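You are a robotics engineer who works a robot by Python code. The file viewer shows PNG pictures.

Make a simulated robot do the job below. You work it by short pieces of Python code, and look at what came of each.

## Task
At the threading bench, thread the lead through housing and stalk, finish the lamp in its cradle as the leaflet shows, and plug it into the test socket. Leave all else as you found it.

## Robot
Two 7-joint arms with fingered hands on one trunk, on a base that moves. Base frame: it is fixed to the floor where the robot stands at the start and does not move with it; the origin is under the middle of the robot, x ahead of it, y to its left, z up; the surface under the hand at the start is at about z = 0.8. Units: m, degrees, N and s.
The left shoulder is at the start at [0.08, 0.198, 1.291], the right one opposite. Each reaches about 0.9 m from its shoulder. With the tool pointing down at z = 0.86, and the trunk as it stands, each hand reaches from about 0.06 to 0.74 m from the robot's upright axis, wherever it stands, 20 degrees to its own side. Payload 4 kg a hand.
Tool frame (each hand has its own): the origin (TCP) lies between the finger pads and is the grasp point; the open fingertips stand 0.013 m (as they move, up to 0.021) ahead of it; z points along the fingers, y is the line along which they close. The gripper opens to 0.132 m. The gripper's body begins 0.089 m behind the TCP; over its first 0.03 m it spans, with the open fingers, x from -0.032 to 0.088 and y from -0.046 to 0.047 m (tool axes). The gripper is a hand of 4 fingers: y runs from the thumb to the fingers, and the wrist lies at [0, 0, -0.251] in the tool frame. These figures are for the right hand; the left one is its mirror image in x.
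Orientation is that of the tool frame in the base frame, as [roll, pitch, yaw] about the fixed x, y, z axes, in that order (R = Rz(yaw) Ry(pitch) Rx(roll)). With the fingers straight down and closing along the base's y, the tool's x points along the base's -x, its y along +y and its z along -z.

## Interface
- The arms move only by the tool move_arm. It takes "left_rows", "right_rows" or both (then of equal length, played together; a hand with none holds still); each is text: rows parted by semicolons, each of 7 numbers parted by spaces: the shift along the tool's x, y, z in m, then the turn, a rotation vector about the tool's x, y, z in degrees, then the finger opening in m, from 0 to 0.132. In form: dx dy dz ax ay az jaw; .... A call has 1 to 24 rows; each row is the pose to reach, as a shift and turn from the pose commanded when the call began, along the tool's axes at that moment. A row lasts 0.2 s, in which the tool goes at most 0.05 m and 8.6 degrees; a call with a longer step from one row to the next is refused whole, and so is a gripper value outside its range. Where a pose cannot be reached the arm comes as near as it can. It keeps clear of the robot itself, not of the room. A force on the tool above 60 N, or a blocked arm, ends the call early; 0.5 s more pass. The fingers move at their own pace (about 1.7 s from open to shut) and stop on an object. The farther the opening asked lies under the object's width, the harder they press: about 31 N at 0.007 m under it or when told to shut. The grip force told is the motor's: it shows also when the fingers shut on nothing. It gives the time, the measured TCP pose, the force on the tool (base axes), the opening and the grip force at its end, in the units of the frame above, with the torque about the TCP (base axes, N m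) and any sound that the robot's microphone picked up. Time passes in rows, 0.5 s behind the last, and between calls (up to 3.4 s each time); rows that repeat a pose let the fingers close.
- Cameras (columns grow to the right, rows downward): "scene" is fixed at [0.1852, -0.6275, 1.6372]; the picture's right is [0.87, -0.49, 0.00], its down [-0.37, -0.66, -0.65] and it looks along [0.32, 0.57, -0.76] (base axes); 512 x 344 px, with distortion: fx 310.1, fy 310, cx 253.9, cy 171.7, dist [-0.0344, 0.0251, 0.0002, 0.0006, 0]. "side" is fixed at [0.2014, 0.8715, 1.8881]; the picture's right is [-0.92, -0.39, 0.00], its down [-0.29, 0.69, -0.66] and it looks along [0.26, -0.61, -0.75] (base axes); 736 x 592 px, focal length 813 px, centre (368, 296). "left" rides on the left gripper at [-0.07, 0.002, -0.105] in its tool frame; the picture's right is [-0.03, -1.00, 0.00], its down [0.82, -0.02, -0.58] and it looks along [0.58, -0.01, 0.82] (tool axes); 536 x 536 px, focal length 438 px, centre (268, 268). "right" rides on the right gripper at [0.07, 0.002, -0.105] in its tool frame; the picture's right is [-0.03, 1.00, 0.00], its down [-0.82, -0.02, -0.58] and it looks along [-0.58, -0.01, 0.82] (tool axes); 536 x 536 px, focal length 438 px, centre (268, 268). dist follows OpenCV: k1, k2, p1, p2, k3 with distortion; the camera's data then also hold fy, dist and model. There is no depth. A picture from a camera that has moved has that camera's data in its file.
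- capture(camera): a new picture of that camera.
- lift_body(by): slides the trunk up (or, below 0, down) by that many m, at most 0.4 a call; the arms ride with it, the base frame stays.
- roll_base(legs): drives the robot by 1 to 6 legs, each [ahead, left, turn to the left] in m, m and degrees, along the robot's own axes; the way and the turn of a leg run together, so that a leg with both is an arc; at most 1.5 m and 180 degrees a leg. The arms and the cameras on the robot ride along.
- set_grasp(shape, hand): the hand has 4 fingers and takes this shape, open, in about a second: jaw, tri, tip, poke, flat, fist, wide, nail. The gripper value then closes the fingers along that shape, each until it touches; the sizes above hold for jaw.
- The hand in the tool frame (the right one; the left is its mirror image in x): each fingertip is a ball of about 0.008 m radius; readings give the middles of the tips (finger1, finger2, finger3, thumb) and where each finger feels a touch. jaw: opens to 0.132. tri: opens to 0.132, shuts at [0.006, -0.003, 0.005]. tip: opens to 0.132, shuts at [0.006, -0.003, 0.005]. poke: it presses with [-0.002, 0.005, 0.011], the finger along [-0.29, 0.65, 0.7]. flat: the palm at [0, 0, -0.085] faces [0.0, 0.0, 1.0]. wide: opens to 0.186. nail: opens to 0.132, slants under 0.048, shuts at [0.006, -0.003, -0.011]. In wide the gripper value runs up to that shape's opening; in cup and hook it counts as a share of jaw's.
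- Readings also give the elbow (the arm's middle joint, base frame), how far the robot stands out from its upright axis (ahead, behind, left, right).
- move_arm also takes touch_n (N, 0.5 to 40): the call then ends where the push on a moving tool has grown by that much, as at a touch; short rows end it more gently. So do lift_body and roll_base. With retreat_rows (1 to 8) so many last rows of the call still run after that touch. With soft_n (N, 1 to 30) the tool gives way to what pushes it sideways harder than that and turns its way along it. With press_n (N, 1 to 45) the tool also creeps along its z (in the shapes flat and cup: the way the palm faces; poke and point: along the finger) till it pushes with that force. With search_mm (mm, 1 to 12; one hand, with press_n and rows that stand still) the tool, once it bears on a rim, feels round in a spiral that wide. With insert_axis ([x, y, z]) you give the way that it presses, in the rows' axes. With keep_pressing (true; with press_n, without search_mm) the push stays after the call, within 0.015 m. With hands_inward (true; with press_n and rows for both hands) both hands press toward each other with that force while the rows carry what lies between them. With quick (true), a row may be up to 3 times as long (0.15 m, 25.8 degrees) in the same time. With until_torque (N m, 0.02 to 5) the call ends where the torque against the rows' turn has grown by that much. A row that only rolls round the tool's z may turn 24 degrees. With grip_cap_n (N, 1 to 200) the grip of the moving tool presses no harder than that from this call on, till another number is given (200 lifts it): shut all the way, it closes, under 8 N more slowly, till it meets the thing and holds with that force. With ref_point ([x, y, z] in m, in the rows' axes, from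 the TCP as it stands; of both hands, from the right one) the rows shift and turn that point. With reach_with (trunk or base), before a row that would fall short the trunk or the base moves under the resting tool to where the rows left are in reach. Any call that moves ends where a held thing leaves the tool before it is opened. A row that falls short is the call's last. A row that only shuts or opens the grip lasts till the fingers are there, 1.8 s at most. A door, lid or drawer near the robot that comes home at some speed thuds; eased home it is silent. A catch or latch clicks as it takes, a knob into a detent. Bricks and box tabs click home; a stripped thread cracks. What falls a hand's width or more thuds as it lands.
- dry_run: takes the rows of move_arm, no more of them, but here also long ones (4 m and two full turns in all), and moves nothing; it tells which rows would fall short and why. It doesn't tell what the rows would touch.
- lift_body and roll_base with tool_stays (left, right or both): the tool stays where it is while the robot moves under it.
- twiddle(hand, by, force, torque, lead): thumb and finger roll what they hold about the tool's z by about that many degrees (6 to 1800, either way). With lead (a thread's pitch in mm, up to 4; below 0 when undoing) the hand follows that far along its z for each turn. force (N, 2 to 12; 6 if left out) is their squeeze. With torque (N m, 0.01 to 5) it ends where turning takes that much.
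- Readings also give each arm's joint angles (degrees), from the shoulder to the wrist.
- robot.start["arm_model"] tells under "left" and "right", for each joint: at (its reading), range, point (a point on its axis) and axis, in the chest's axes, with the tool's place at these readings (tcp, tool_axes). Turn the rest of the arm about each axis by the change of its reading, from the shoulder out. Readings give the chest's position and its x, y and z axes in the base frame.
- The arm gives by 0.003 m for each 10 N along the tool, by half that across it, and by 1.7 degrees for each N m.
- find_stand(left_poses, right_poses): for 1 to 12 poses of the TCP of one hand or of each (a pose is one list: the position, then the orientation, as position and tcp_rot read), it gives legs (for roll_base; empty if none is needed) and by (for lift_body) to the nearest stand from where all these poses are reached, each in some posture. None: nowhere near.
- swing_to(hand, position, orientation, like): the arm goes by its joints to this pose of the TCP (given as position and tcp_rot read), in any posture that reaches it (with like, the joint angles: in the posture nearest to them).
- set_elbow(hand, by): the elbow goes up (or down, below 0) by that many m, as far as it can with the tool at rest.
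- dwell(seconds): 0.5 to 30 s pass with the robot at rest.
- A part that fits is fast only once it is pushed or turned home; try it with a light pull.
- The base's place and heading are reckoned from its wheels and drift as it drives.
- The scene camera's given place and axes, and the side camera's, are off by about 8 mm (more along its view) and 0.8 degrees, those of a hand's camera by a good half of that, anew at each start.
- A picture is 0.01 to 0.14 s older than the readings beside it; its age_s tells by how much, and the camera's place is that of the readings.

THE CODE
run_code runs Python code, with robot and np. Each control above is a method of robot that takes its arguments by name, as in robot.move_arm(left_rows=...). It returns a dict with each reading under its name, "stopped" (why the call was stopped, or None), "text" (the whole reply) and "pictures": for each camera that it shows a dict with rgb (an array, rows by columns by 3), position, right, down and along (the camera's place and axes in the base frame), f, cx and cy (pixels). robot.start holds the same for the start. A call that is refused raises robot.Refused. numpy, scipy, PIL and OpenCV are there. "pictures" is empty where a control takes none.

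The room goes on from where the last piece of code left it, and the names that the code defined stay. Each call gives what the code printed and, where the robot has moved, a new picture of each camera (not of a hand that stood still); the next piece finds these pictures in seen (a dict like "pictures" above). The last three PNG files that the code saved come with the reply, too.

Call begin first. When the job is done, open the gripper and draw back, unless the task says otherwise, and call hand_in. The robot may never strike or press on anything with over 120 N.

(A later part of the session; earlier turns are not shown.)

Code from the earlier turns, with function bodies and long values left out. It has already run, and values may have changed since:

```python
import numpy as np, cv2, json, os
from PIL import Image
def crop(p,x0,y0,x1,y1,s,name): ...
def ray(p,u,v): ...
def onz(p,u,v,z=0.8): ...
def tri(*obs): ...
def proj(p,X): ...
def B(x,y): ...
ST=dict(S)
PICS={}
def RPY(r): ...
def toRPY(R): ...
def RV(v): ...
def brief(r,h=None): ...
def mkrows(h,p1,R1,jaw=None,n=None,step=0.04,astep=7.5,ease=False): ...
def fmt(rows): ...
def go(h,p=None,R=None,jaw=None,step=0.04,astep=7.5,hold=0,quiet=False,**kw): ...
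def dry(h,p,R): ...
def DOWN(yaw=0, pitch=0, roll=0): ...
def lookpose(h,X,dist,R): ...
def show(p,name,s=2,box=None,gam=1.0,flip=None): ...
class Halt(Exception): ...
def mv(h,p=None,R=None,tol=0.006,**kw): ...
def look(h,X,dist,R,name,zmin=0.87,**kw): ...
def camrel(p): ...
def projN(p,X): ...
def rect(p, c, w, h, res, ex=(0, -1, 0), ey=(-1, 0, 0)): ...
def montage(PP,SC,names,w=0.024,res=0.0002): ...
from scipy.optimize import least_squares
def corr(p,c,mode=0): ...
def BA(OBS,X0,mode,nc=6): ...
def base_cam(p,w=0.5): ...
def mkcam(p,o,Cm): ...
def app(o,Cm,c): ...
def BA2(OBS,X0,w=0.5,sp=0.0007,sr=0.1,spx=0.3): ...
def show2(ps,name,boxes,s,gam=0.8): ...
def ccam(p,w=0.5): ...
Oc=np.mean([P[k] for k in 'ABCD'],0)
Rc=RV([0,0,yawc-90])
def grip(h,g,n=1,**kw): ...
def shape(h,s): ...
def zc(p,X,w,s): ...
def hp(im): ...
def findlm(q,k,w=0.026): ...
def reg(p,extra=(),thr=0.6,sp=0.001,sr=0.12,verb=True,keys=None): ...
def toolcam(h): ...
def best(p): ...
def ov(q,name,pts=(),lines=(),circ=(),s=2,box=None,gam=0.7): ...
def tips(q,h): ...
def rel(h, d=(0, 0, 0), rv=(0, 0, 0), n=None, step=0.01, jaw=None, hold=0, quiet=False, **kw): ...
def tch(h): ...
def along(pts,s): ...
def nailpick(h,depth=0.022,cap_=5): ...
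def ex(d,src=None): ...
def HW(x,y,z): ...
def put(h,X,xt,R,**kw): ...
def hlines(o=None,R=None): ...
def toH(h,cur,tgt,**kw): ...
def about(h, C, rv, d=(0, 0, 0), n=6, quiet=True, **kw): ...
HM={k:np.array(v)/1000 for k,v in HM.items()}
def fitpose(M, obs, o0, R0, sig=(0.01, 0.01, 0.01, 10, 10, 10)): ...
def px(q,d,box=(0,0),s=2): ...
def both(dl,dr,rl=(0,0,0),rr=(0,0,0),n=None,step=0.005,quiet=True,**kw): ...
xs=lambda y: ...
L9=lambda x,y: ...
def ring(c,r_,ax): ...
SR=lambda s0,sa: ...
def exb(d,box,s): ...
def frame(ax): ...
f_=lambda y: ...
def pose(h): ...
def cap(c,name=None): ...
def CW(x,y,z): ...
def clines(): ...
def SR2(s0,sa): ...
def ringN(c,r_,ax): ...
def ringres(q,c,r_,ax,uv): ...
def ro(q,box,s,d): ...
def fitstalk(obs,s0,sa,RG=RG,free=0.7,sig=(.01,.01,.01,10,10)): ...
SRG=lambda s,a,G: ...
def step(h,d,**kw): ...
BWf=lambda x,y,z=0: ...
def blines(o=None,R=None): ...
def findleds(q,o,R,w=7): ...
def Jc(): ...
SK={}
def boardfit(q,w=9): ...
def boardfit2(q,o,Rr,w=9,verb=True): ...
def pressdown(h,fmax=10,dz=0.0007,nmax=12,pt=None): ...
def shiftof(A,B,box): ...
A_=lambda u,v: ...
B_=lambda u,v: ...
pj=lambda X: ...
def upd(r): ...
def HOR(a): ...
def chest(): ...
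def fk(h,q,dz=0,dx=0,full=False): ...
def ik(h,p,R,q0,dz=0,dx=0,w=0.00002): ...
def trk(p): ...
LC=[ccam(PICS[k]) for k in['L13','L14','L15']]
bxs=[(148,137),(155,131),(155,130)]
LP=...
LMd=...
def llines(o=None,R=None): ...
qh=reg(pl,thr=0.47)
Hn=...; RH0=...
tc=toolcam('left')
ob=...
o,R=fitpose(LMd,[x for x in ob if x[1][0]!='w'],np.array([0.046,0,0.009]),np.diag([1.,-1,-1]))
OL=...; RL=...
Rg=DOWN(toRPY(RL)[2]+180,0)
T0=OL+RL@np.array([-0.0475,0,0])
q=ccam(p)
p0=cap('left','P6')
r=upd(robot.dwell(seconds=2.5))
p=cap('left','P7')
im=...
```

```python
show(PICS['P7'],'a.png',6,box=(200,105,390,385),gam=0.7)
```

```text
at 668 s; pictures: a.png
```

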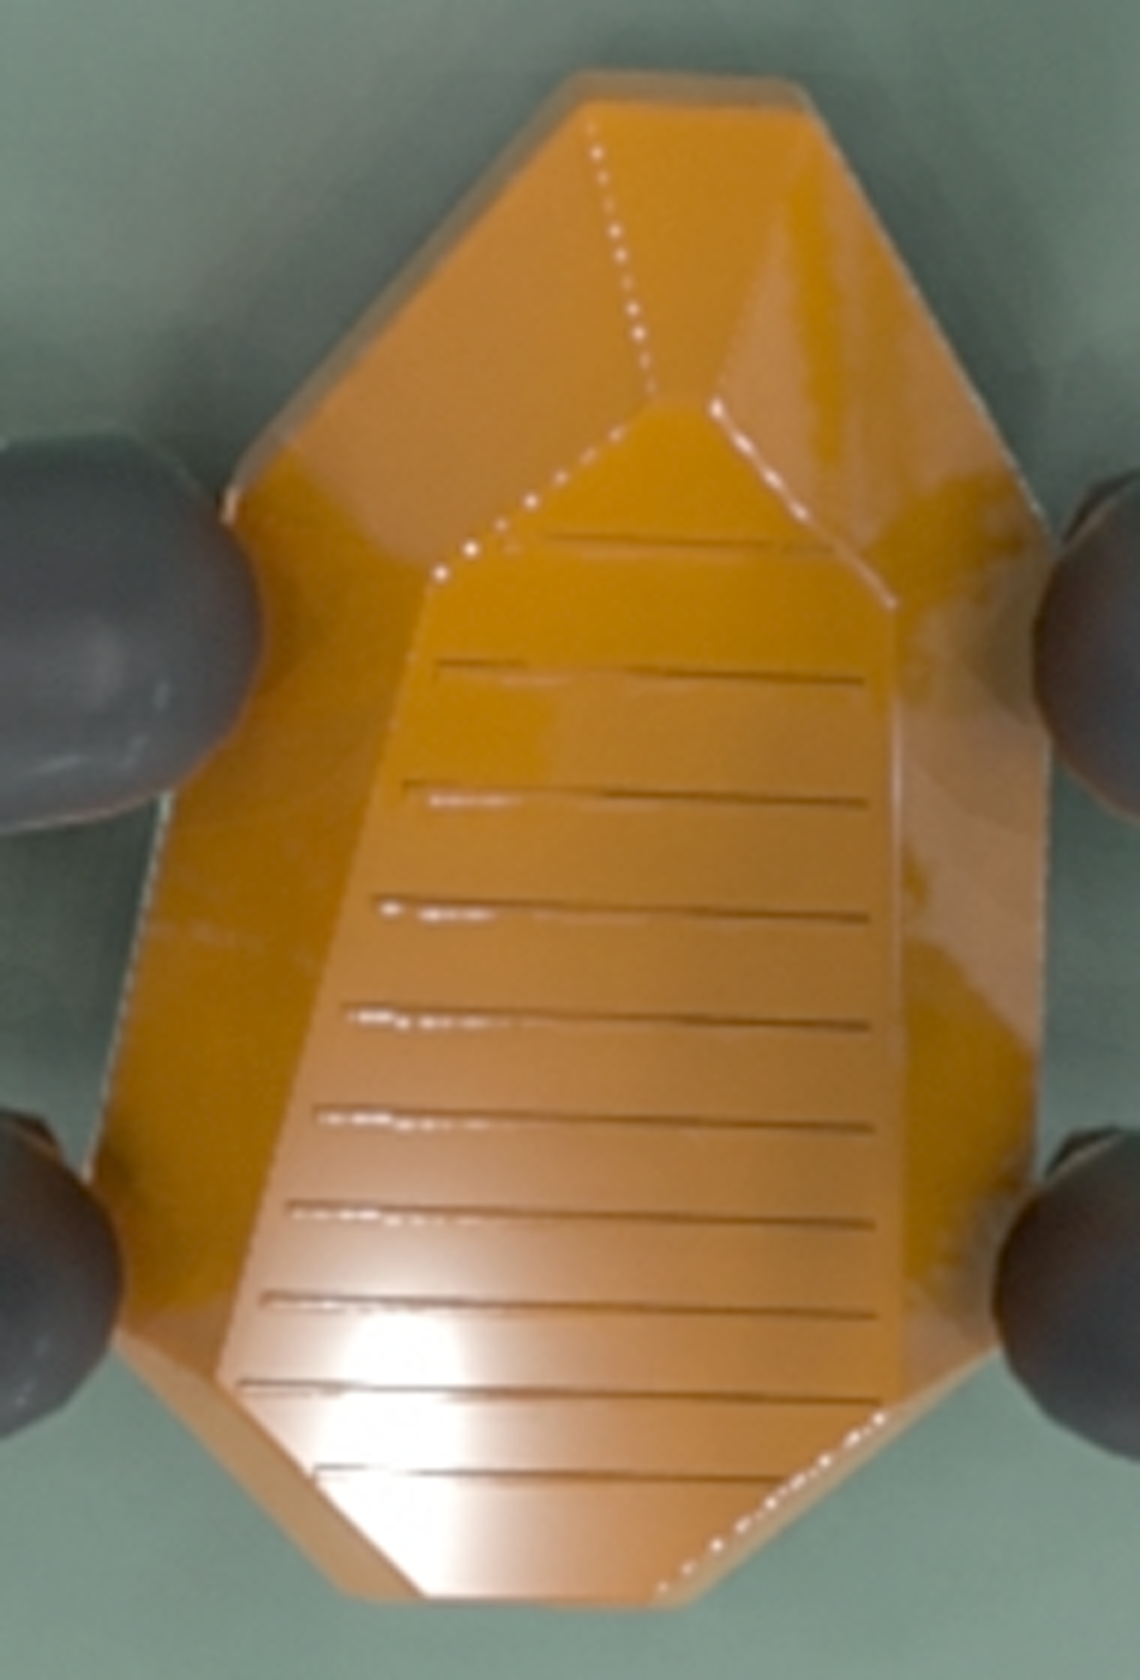

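```python
P7o={'t-':(587,105),'t+':(818,113),'m-':(228,510),'m+':(1055,545),'n-':(345,1600),'n+':(690,1605),'Tm-':(428,583),'Tm+':(895,603),'Tw-':(216,1380),'Tw+':(902,1400),'Tn-':(428,1597),'Tn+':(650,1598)}
P1o={'t-':(553,97),'t+':(768,99),'m-':(250,487),'m+':(1008,515),'n-':(398,1566),'n+':(718,1572),'Tm-':(427,538),'Tm+':(853,565),'Tw-':(265,1337),'Tw+':(906,1340),'Tn-':(465,1550),'Tn+':(676,1553)}
keys=['t','m','w','n','Tm','Tw','Tn']
def model(x):
    M={}
    for i,k in enumerate(keys):
        z=0.0031 if k[0]!='T' else x[14]/1000
        for s,sg in(('+',1),('-',-1)): M[k+s]=np.array([x[2*i]/1000,sg*x[2*i+1]/1000,z])
    return M
x0=np.r_[np.concatenate([LMd[k+'+'][:2]*1000 for k in keys]),9.3]
views=[([(q,k,np.array(b)+np.array(L[i])/4) for k,L in LP.items() if k in LMd for i,(q,b) in enumerate(zip(LC,bxs)) if L[i]],np.array([0.6262,0.2932,0.8062]),RV([0,0,-78.6]),(.01,.01,.01,.2,.2,10)),
(px(tc,P1o,(190,80),6),np.array([0.046,0,0.009]),np.diag([1.,-1,-1]),(.01,.01,.01,.4,.4,10)),(px(tc,P7o,(200,105),6),np.array([0.0475,0,-0.003]),np.diag([1.,-1,-1]),(.01,.01,.002,1.5,1.5,10))]
def res(x):
    M=model(x); out=[(x[:15]-x0)/0.7,[x[6]/0.01]]
    for j,(ob,o,R,sg) in enumerate(views):
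        y=x[15+6*j:21+6*j]; oo=o+y[:3]/1000; RR=RV(y[3:])@R
        out+=[(proj(q,oo+RR@M[k])-uv)/0.5 for q,k,uv in ob]+[y/(np.array(sg)*[1000,1000,1000,1,1,1])]
    return np.concatenate(out)
s=least_squares(res,np.r_[x0,np.zeros(18)],loss='soft_l1',f_scale=2); LMd=model(s.x); print(s.x[:15].round(1)); print(s.x[15:].reshape(3,6).round(2))
y=s.x[27:33]; oLT=views[2][1]+y[:3]/1000; RLT=RV(y[3:])@views[2][2]; print(oLT*1000,toRPY(RLT),(s.fun[-30:-6]*0.5).round(1))
Rseat=Rc@RV([0,0,toRPY(Rc.T@RH0)[2]]); Rt=Rseat@RLT.T
mv('left',pose('left')[0]+[0.005,-0.01,0.06],step=0.008)
put('left',Hn+[0,0,0.022],oLT,Rt,step=0.012); tch('left'); tch('right')
p=cap('left','P8'); ql=reg(p,thr=0.47); t,R=best(ql); print('lens in cradle',(Rc.T@(t+R@oLT-Oc)*1000).round(1),toRPY(Rc.T@R@RLT).round(2))
ov(ql,'a.png',lines=hlines()[:1]+llines(t+R@oLT,R@RLT),s=3,box=(130,20,460,420),gam=0.6)
```

```text
[-87.1   4.5 -69.2  17.7 -23.2  25.8  -0.    9.9 -69.3   9.5 -23.6  17.6  -7.5   6.1   9.2]
[[-0.18  0.11  0.03 -0.02  0.06 -0.01]
 [-0.3  -0.05 -0.02 -0.15 -0.08  0.05]
 [ 0.3  -0.85 -0.7  -0.96 -1.26  1.53]]
[47.8024 -0.846  -3.7008] [179.0233  -1.2447   1.5397] [-0.7 -0.4 -0.4  0.1  1.  -0.1  0.5 -0.3  0.7 -0.3 -0.4  0.1  0.3  0.4 -0.2  0.1  0.2  0.3  0.2 -0.2 -0.7 -0.2 -0.5  0.5]
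  tips [[-0.0177, 0.0217, -0.011], [0.0181, 0.0288, -0.0113], [0.0176, -0.0306, -0.0112], [-0.018, -0.0255, -0.0112]] touch [[-0.0146, 0.017, -0.0038], [0.0229, 0.0251, -0.0034], [0.0237, -0.027, -0.0026], [-0.0138, -0.0212, -0.0051]]
  tips [[0.0182, 0.0037, -0.011], [-0.0182, 0.0072, -0.0099], [-0.018, -0.0064, -0.011], [0.0191, -0.0077, -0.0108]] touch [None, [-0.0171, 0.0012, -0.0034], [-0.0173, -0.0022, -0.0047], None]
no landmarks
lens in cradle [32.2 -0.6 63.9] [0.02 0.49 0.87]
at 677 s; pictures: scene, right, left, side, a.png
```

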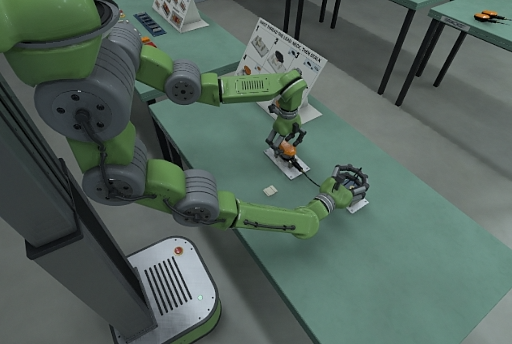

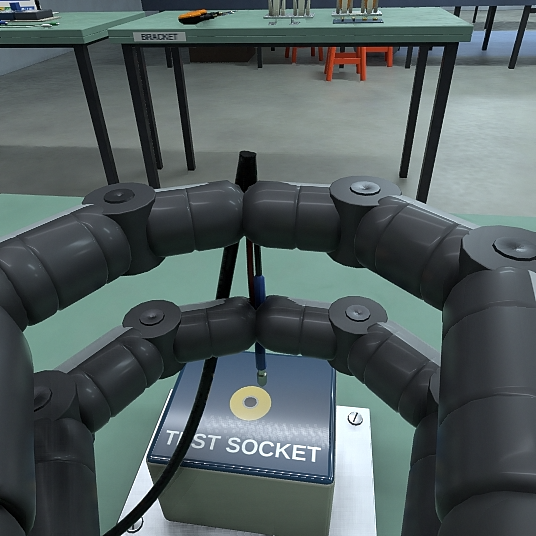

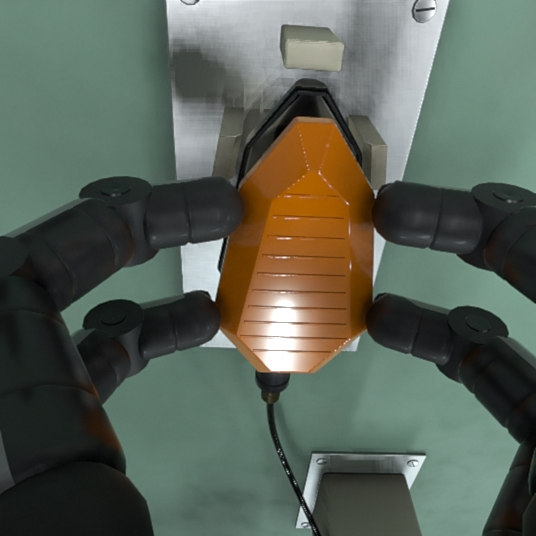

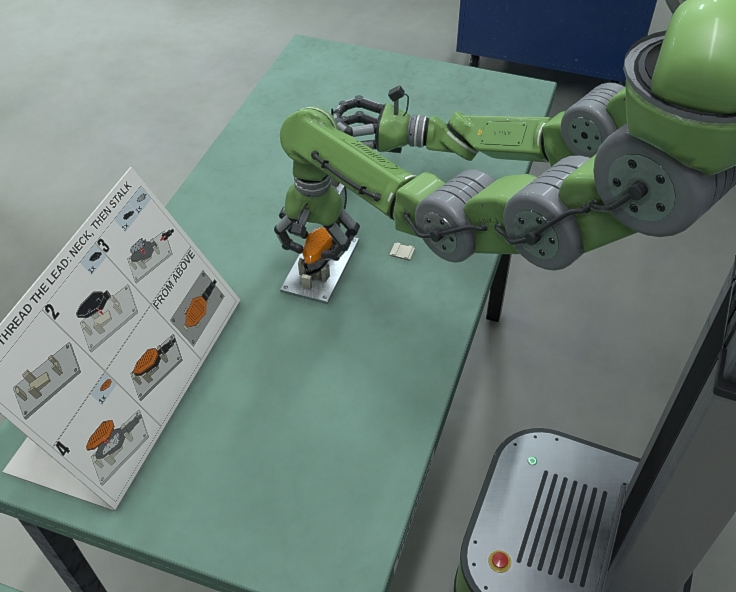

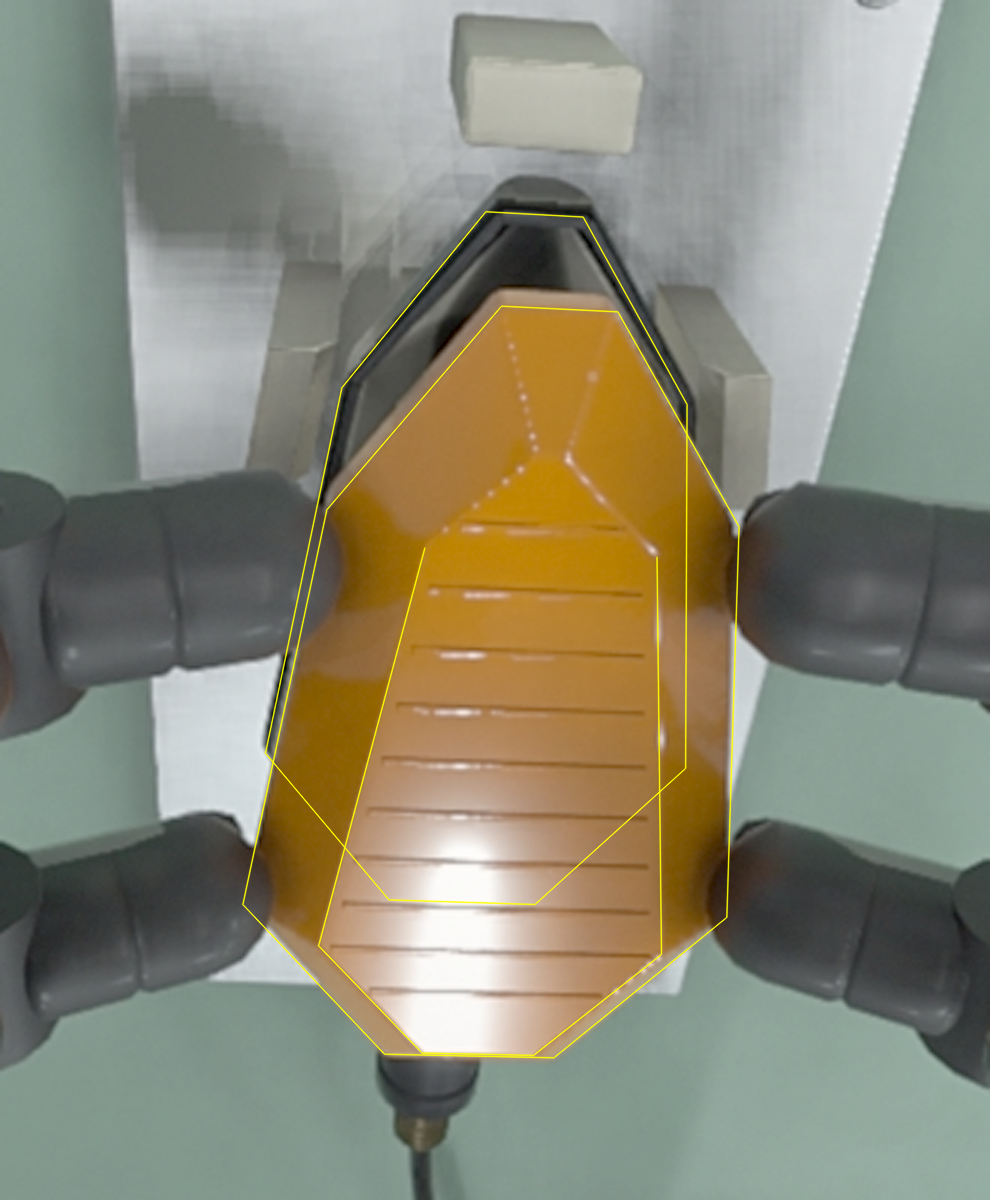

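```python
show(ql,'a.png',6,box=(170,0,450,200),gam=0.55)
show(ql,'b.png',6,box=(190,230,440,536),gam=0.55)
show(qh,'c.png',6,box=(170,70,410,270),gam=0.55)
```

```text
at 677 s; pictures: a.png, b.png, c.png
```

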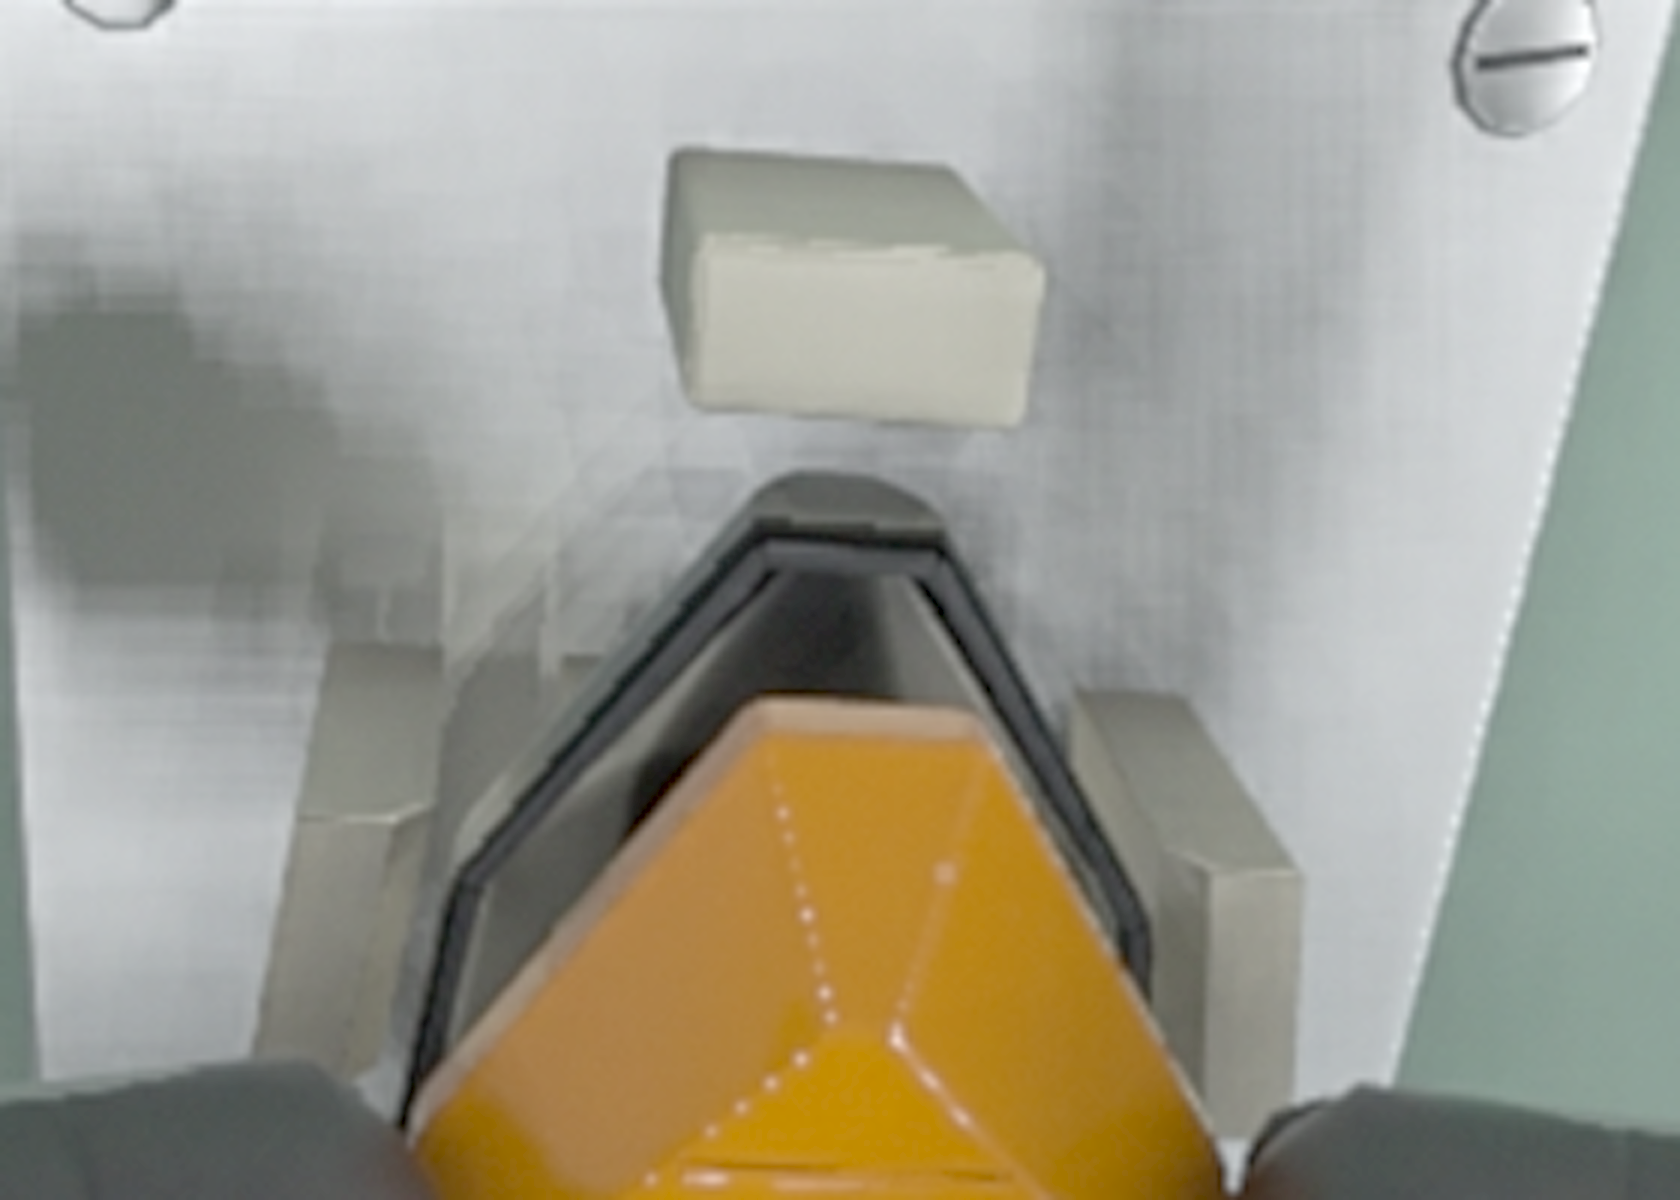

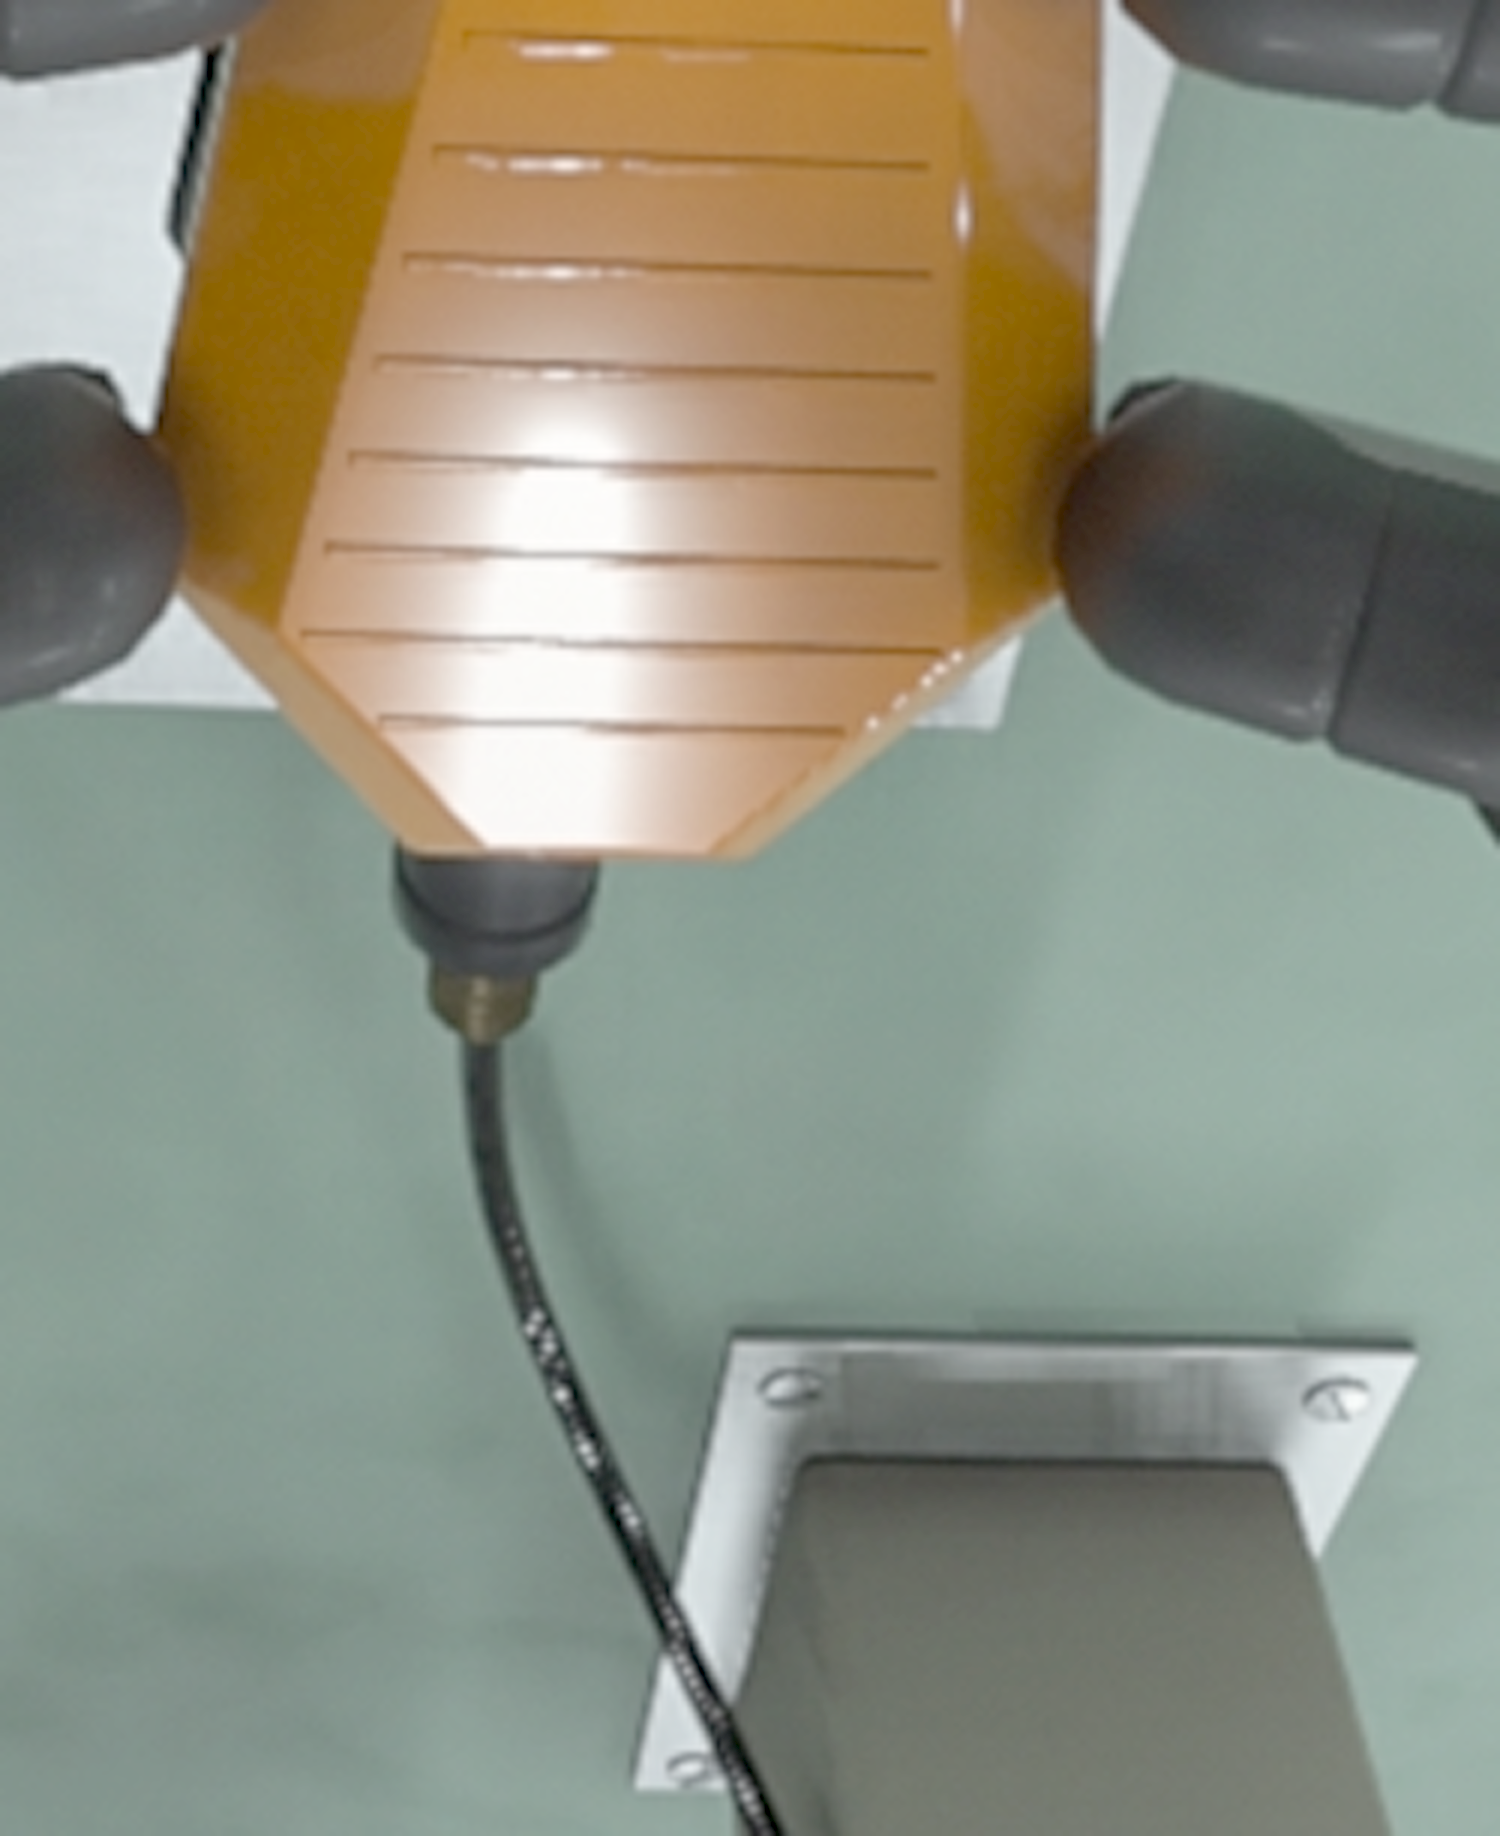

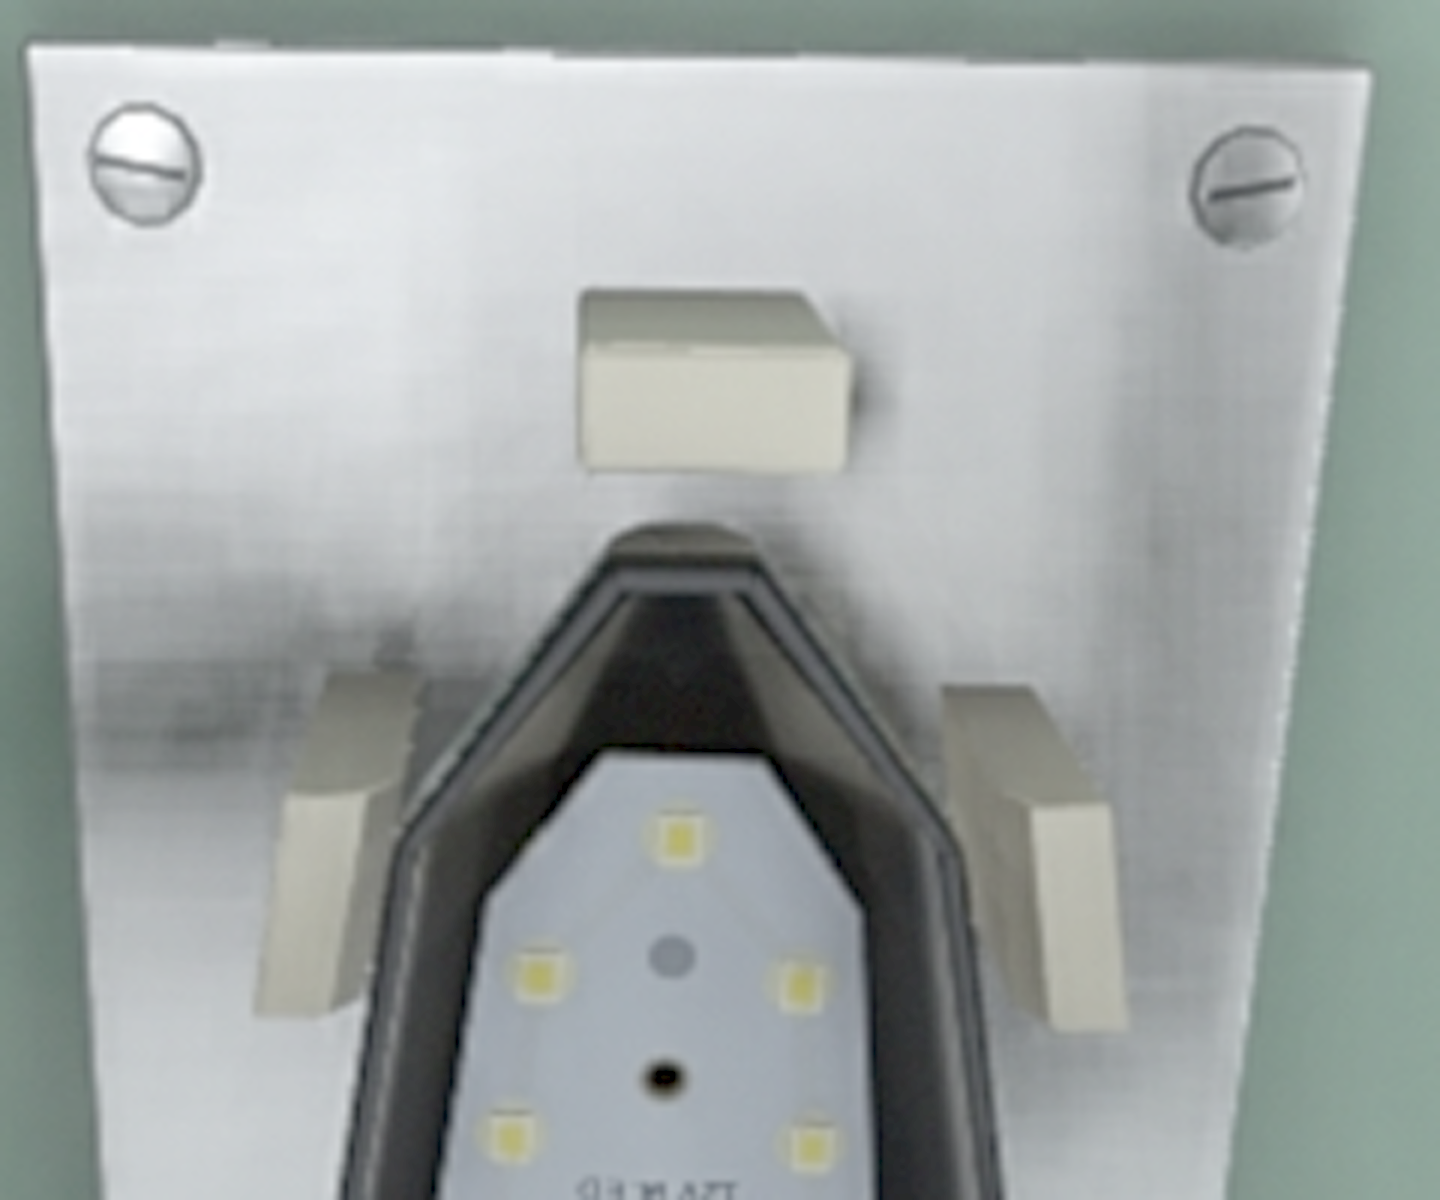

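```python
CP=[((1248,187),9.6,(1527,58)),((586,347),37.5,(703,234)),((851,351),37.5,(1047,255)),((846,472),37.5,(1022,430)),((584,468),37.5,(692,406)),((288,795),38.5,(300,820)),((1110,802),38.5,(1303,877)),((1033,806),38.5,(1212,877)),((630,593),42.5,(780,568)),((740,597),42.5,(912,574)),((396,840),42.5,(458,870)),((963,855),42.5,(1148,925))]
CX=[onz(qh,170+a[0]/6,70+a[1]/6,0.8+z/1000) for a,z,b in CP]
exs=[(X,np.array([170+b[0]/6,b[1]/6])) for X,(a,z,b) in zip(CX,CP)]
exs+=[(onz(qh,210+68/7,150+1160/7,0.8423),np.array([190+167/6,230+235/6])),(CW(82,45,8.5),np.array([190+1000/6,230+727/6]))]
ql=reg(PICS['P8'],exs,thr=2); t,R=best(ql)
print('socket screws',proj(ql,SK['k1'])-[190+790/6,230+1388/6],proj(ql,SK['k3'])-[190+1337/6,230+1400/6])
def lensrel(q):
    t,R=best(q); o=t+R@oLT; Rr=R@RLT
    print('lens in cradle',(Rc.T@(o-Oc)*1000).round(1),toRPY(Rc.T@Rr).round(2),' centre rel housing',(Rseat.T@(o+Rr@[-0.0435,0,0]-Hn-Rseat@[-0.0433,0,0])*1000).round(1)); return o,Rr
o,Rr=lensrel(ql); print('housing',(Rc.T@(Hn-Oc)*1000).round(1),toRPY(Rc.T@RH0).round(2))
# nose of housing vs lens ends: compare lengths
for nm,uv in[('Ht',((428+602)/2,98.5)),('Hn',((335+640)/2,1488.5))]: print(nm,(Rc.T@(onz(qh,210+uv[0]/7,150+uv[1]/7,0.8423)-Oc)*1000).round(1))
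```

```text
reg [] shift [ 0.3 -0.7  0.4] rot [0.19 0.06 0.03] res [ 0.  -0.4  1.1  0.5  0.5  0.9  0.9 -0.9  0.6 -0.6  0.2 -1.2  0.6 -1.9  0.2 -1.8 -5.2  1.3 -4.2  2.2 -3.6  1.6 -3.2  0.4  0.1 -0.2 -0.1  0. ]
socket screws [-0.5491  3.0176] [-1.1002  6.2562]
lens in cradle [32.5 -0.3 63.9] [0.08 0.69 0.88]  centre rel housing [ 1.5  0.  22.1]
housing [30.9 -0.4 42.3] [0.39 0.53 0.86]
Ht [-55.4  -1.8  42.3]
Hn [30.9 -0.5 42.3]
at 677 s; pictures: none, as the robot has not moved
```

```python
ql=reg(PICS['P8'],exs[:8]+exs[-1:],thr=2)
HM2=dict(HM); 
for i,X in enumerate(CX[8:]+[exs[12][0]]): HM2['c%d'%i]=RH0.T@(X-Hn)
HM2['thr']=np.array([0.0626,0,-0.0113])
ob=[(ql,'c%d'%i,exs[8+i][1]) for i in range(5)]+[(ql,'thr',np.array([190+483/6,230+993/6]))]
Hn2,RH2=fitpose(HM2,ob,Hn,RH0,sig=(.003,.003,.0004,1,.4,3)); print('housing',(Rc.T@(Hn2-Oc)*1000).round(1),toRPY(Rc.T@RH2).round(2),'tip',(Rc.T@(Hn2+RH2@[-0.0865,0,0]-Oc)*1000).round(1))
Hn,RH0=Hn2,RH2; Rseat=Rc@RV([0,0,toRPY(Rc.T@RH0)[2]])
o,Rr=lensrel(ql)
t,R=best(ql); print('cam-derived minus reading',((t-pose('left')[0])*1000).round(1))
```

```text
reg [] shift [ 0.6 -0.1 -0.3] rot [ 0.01 -0.01  0.01] res [ 0.1 -0.3  0.3  1.1  0.   1.6  0.4 -0.1 -0.2  0.2 -0.7 -0.3  0.3 -1.  -0.2 -0.9 -0.3  0.3]
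fit [ 0.6958 -0.0616  0.8425] [ -0.26   0.76 -86.18] res [-0.7 -0.3  0.5  0.9 -0.7 -0.   0.5  0.   0.5 -1.   0.   0.3]
housing [30.  -0.3 42.5] [-0.26  0.76  0.01] tip [-56.5  -0.3  43.7]
lens in cradle [32.4 -0.  63.5] [0.02 0.5  0.86]  centre rel housing [ 2.2 -0.4 21.4]
cam-derived minus reading [-0.5 -0.1 -0.1]
at 677 s; pictures: none, as the robot has not moved
```

```python
Cn=o+Rr@np.array([-0.0435,0,0])
r=about('left',Cn,[0,0,-0.85],d=Rc@np.array([-2.2,0.4,-13.5])/1000,n=6,touch_n=2); tch('left')
p=cap('left','P9'); ql=ccam(p); o,Rr=lensrel(ql)
ov(ql,'a.png',lines=hlines()[:1],s=6,box=(170,20,450,220),gam=0.55)
ov(ql,'b.png',lines=hlines(),s=2,gam=0.55)
```

```text
tips [[-0.0177, 0.0217, -0.011], [0.0181, 0.0288, -0.0113], [0.0176, -0.0306, -0.0112], [-0.018, -0.0255, -0.0112]] touch [[-0.0139, 0.0168, -0.0038], [0.0227, 0.0247, -0.0023], [0.0228, -0.0265, -0.0036], [-0.0134, -0.0203, -0.0041]]
lens in cradle [28.5  0.8 50.9] [-0.12  0.51 -0.2 ]  centre rel housing [-1.7  1.2  8.8]
at 679 s; pictures: scene, right, left, side, a.png, b.png
```

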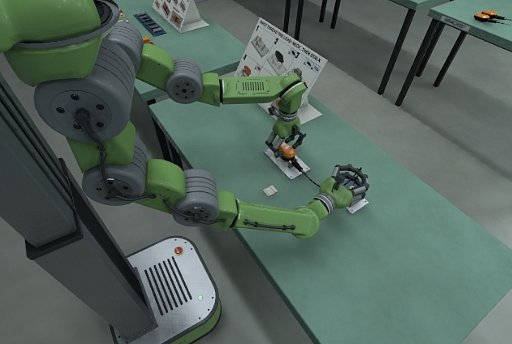

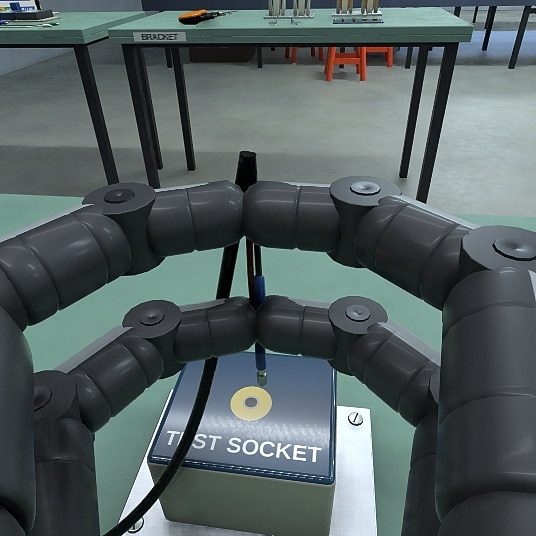

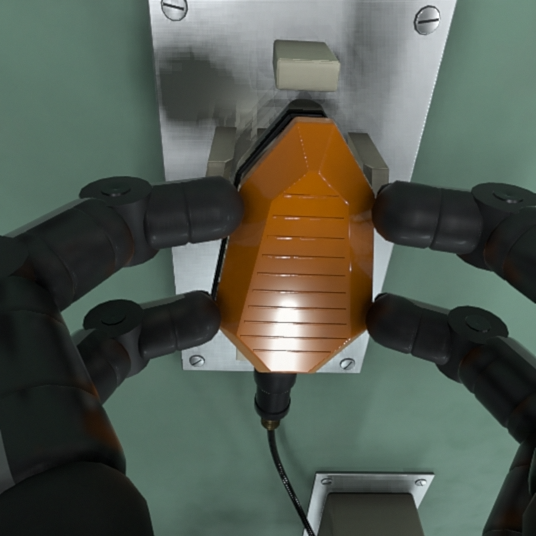

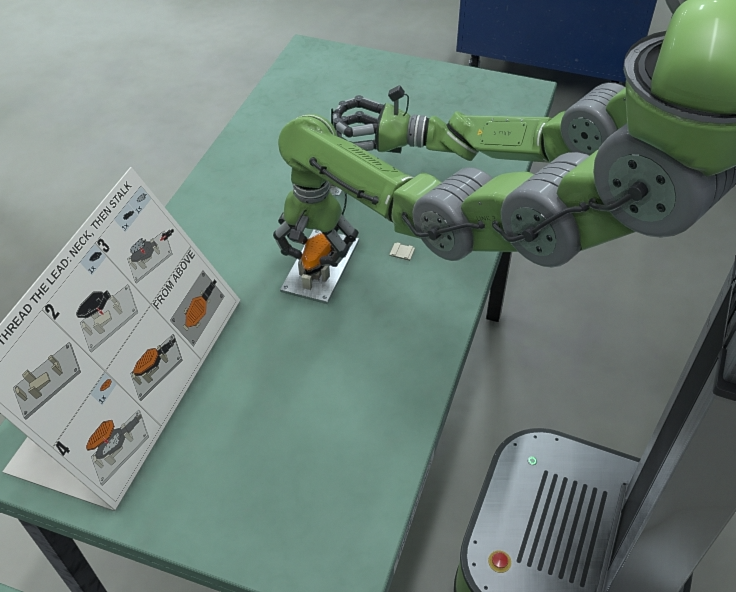

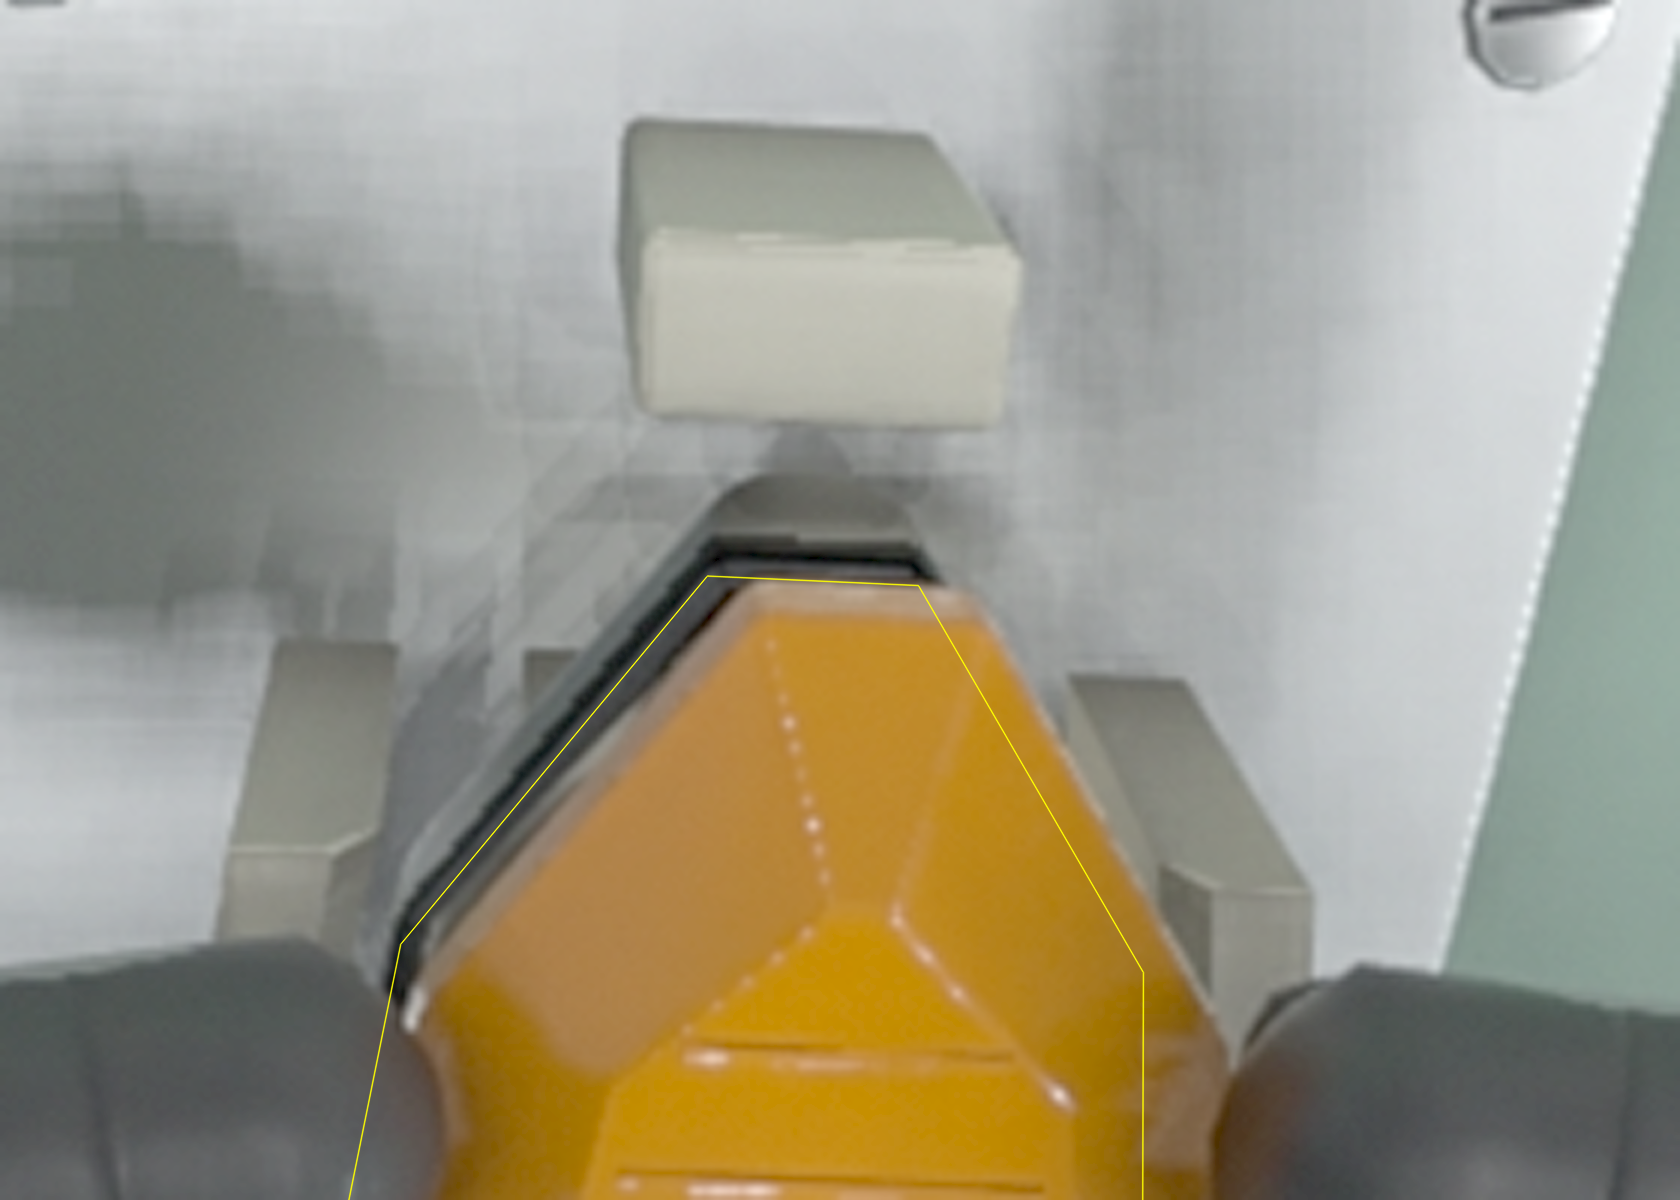

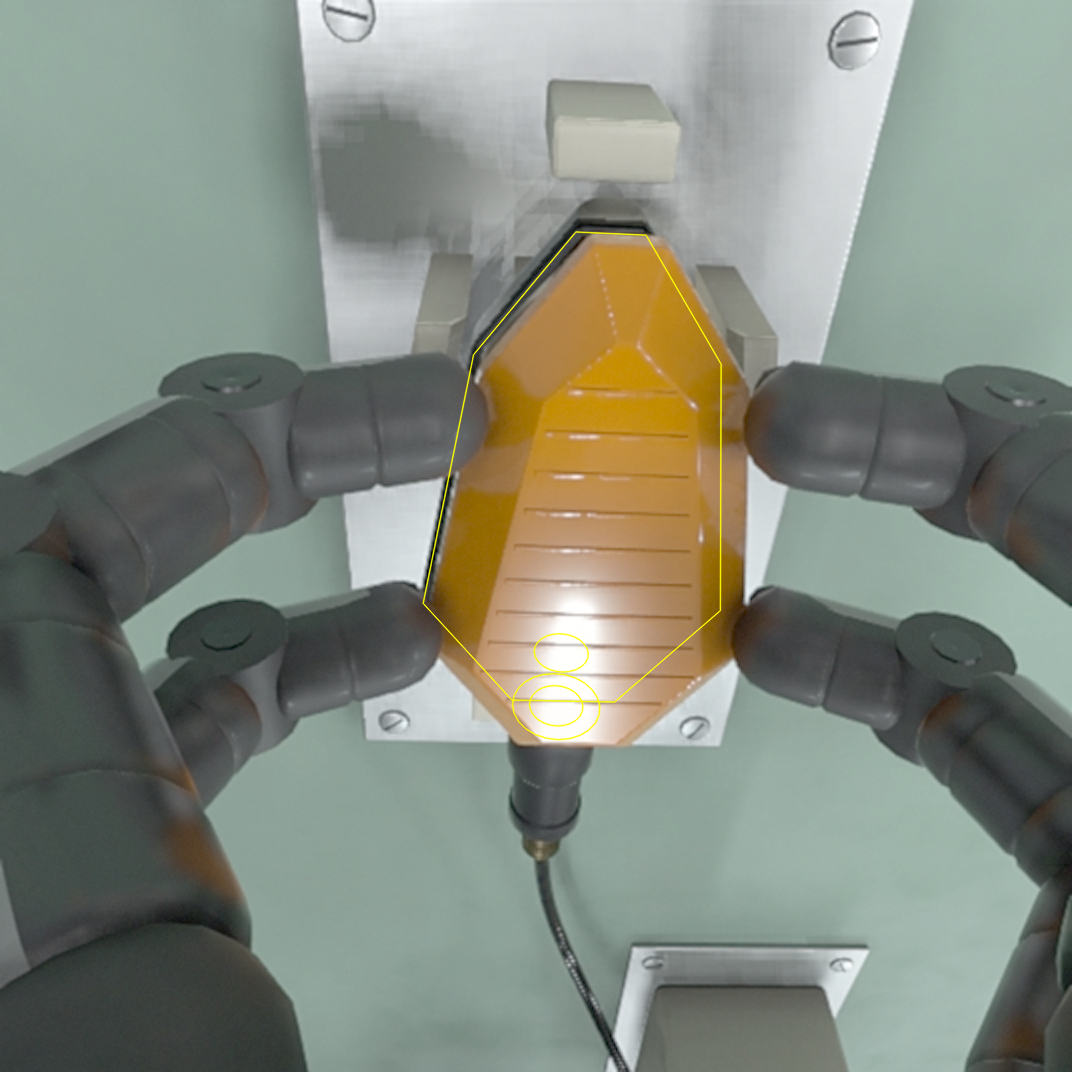

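```python
ql=reg(PICS['P9'],ex({'A':(349,14.5),'B':(854,40.5),'C':(394,720),'D':(695,728)}),thr=2)
o,Rr=lensrel(ql)
ob=px(ql,{'Ht-':(703,552),'Ht+':(922,560),'Hm-':(398,928)},(170,20),6)+px(ql,{'thr':(541,842)})
Hn2,RH2=fitpose(HM2,ob,Hn,RH0,sig=(.003,.003,.0003,.3,.3,3)); print('housing',(Rc.T@(Hn2-Oc)*1000).round(1),toRPY(Rc.T@RH2).round(2),'tip',(Rc.T@(Hn2+RH2@[-0.0865,0,0]-Oc)*1000).round(1))
print('lens tip',(Rc.T@(o+Rr@[-0.0871,0,0]-Oc)*1000).round(1))
```

```text
reg [] shift [ 0.4 -1.2  0. ] rot [-0.03 -0.04  0.02] res [-0.1 -0.5 -0.1  0.7  0.2  0.3  0.1 -0.3]
lens in cradle [29.8  1.  51. ] [-0.15  0.48 -0.24]  centre rel housing [-0.4  1.5  8.8]
fit [ 0.6957 -0.0619  0.8427] [ -0.38   0.92 -86.32] res [ 0.6  0.1 -0.5  0.4 -0.2 -0.6  0.2  0. ]
housing [30.2 -0.4 42.7] [-0.38  0.92 -0.13] tip [-56.3  -0.2  44. ]
lens tip [-57.3   1.3  51.7]
at 679 s; pictures: none, as the robot has not moved
```

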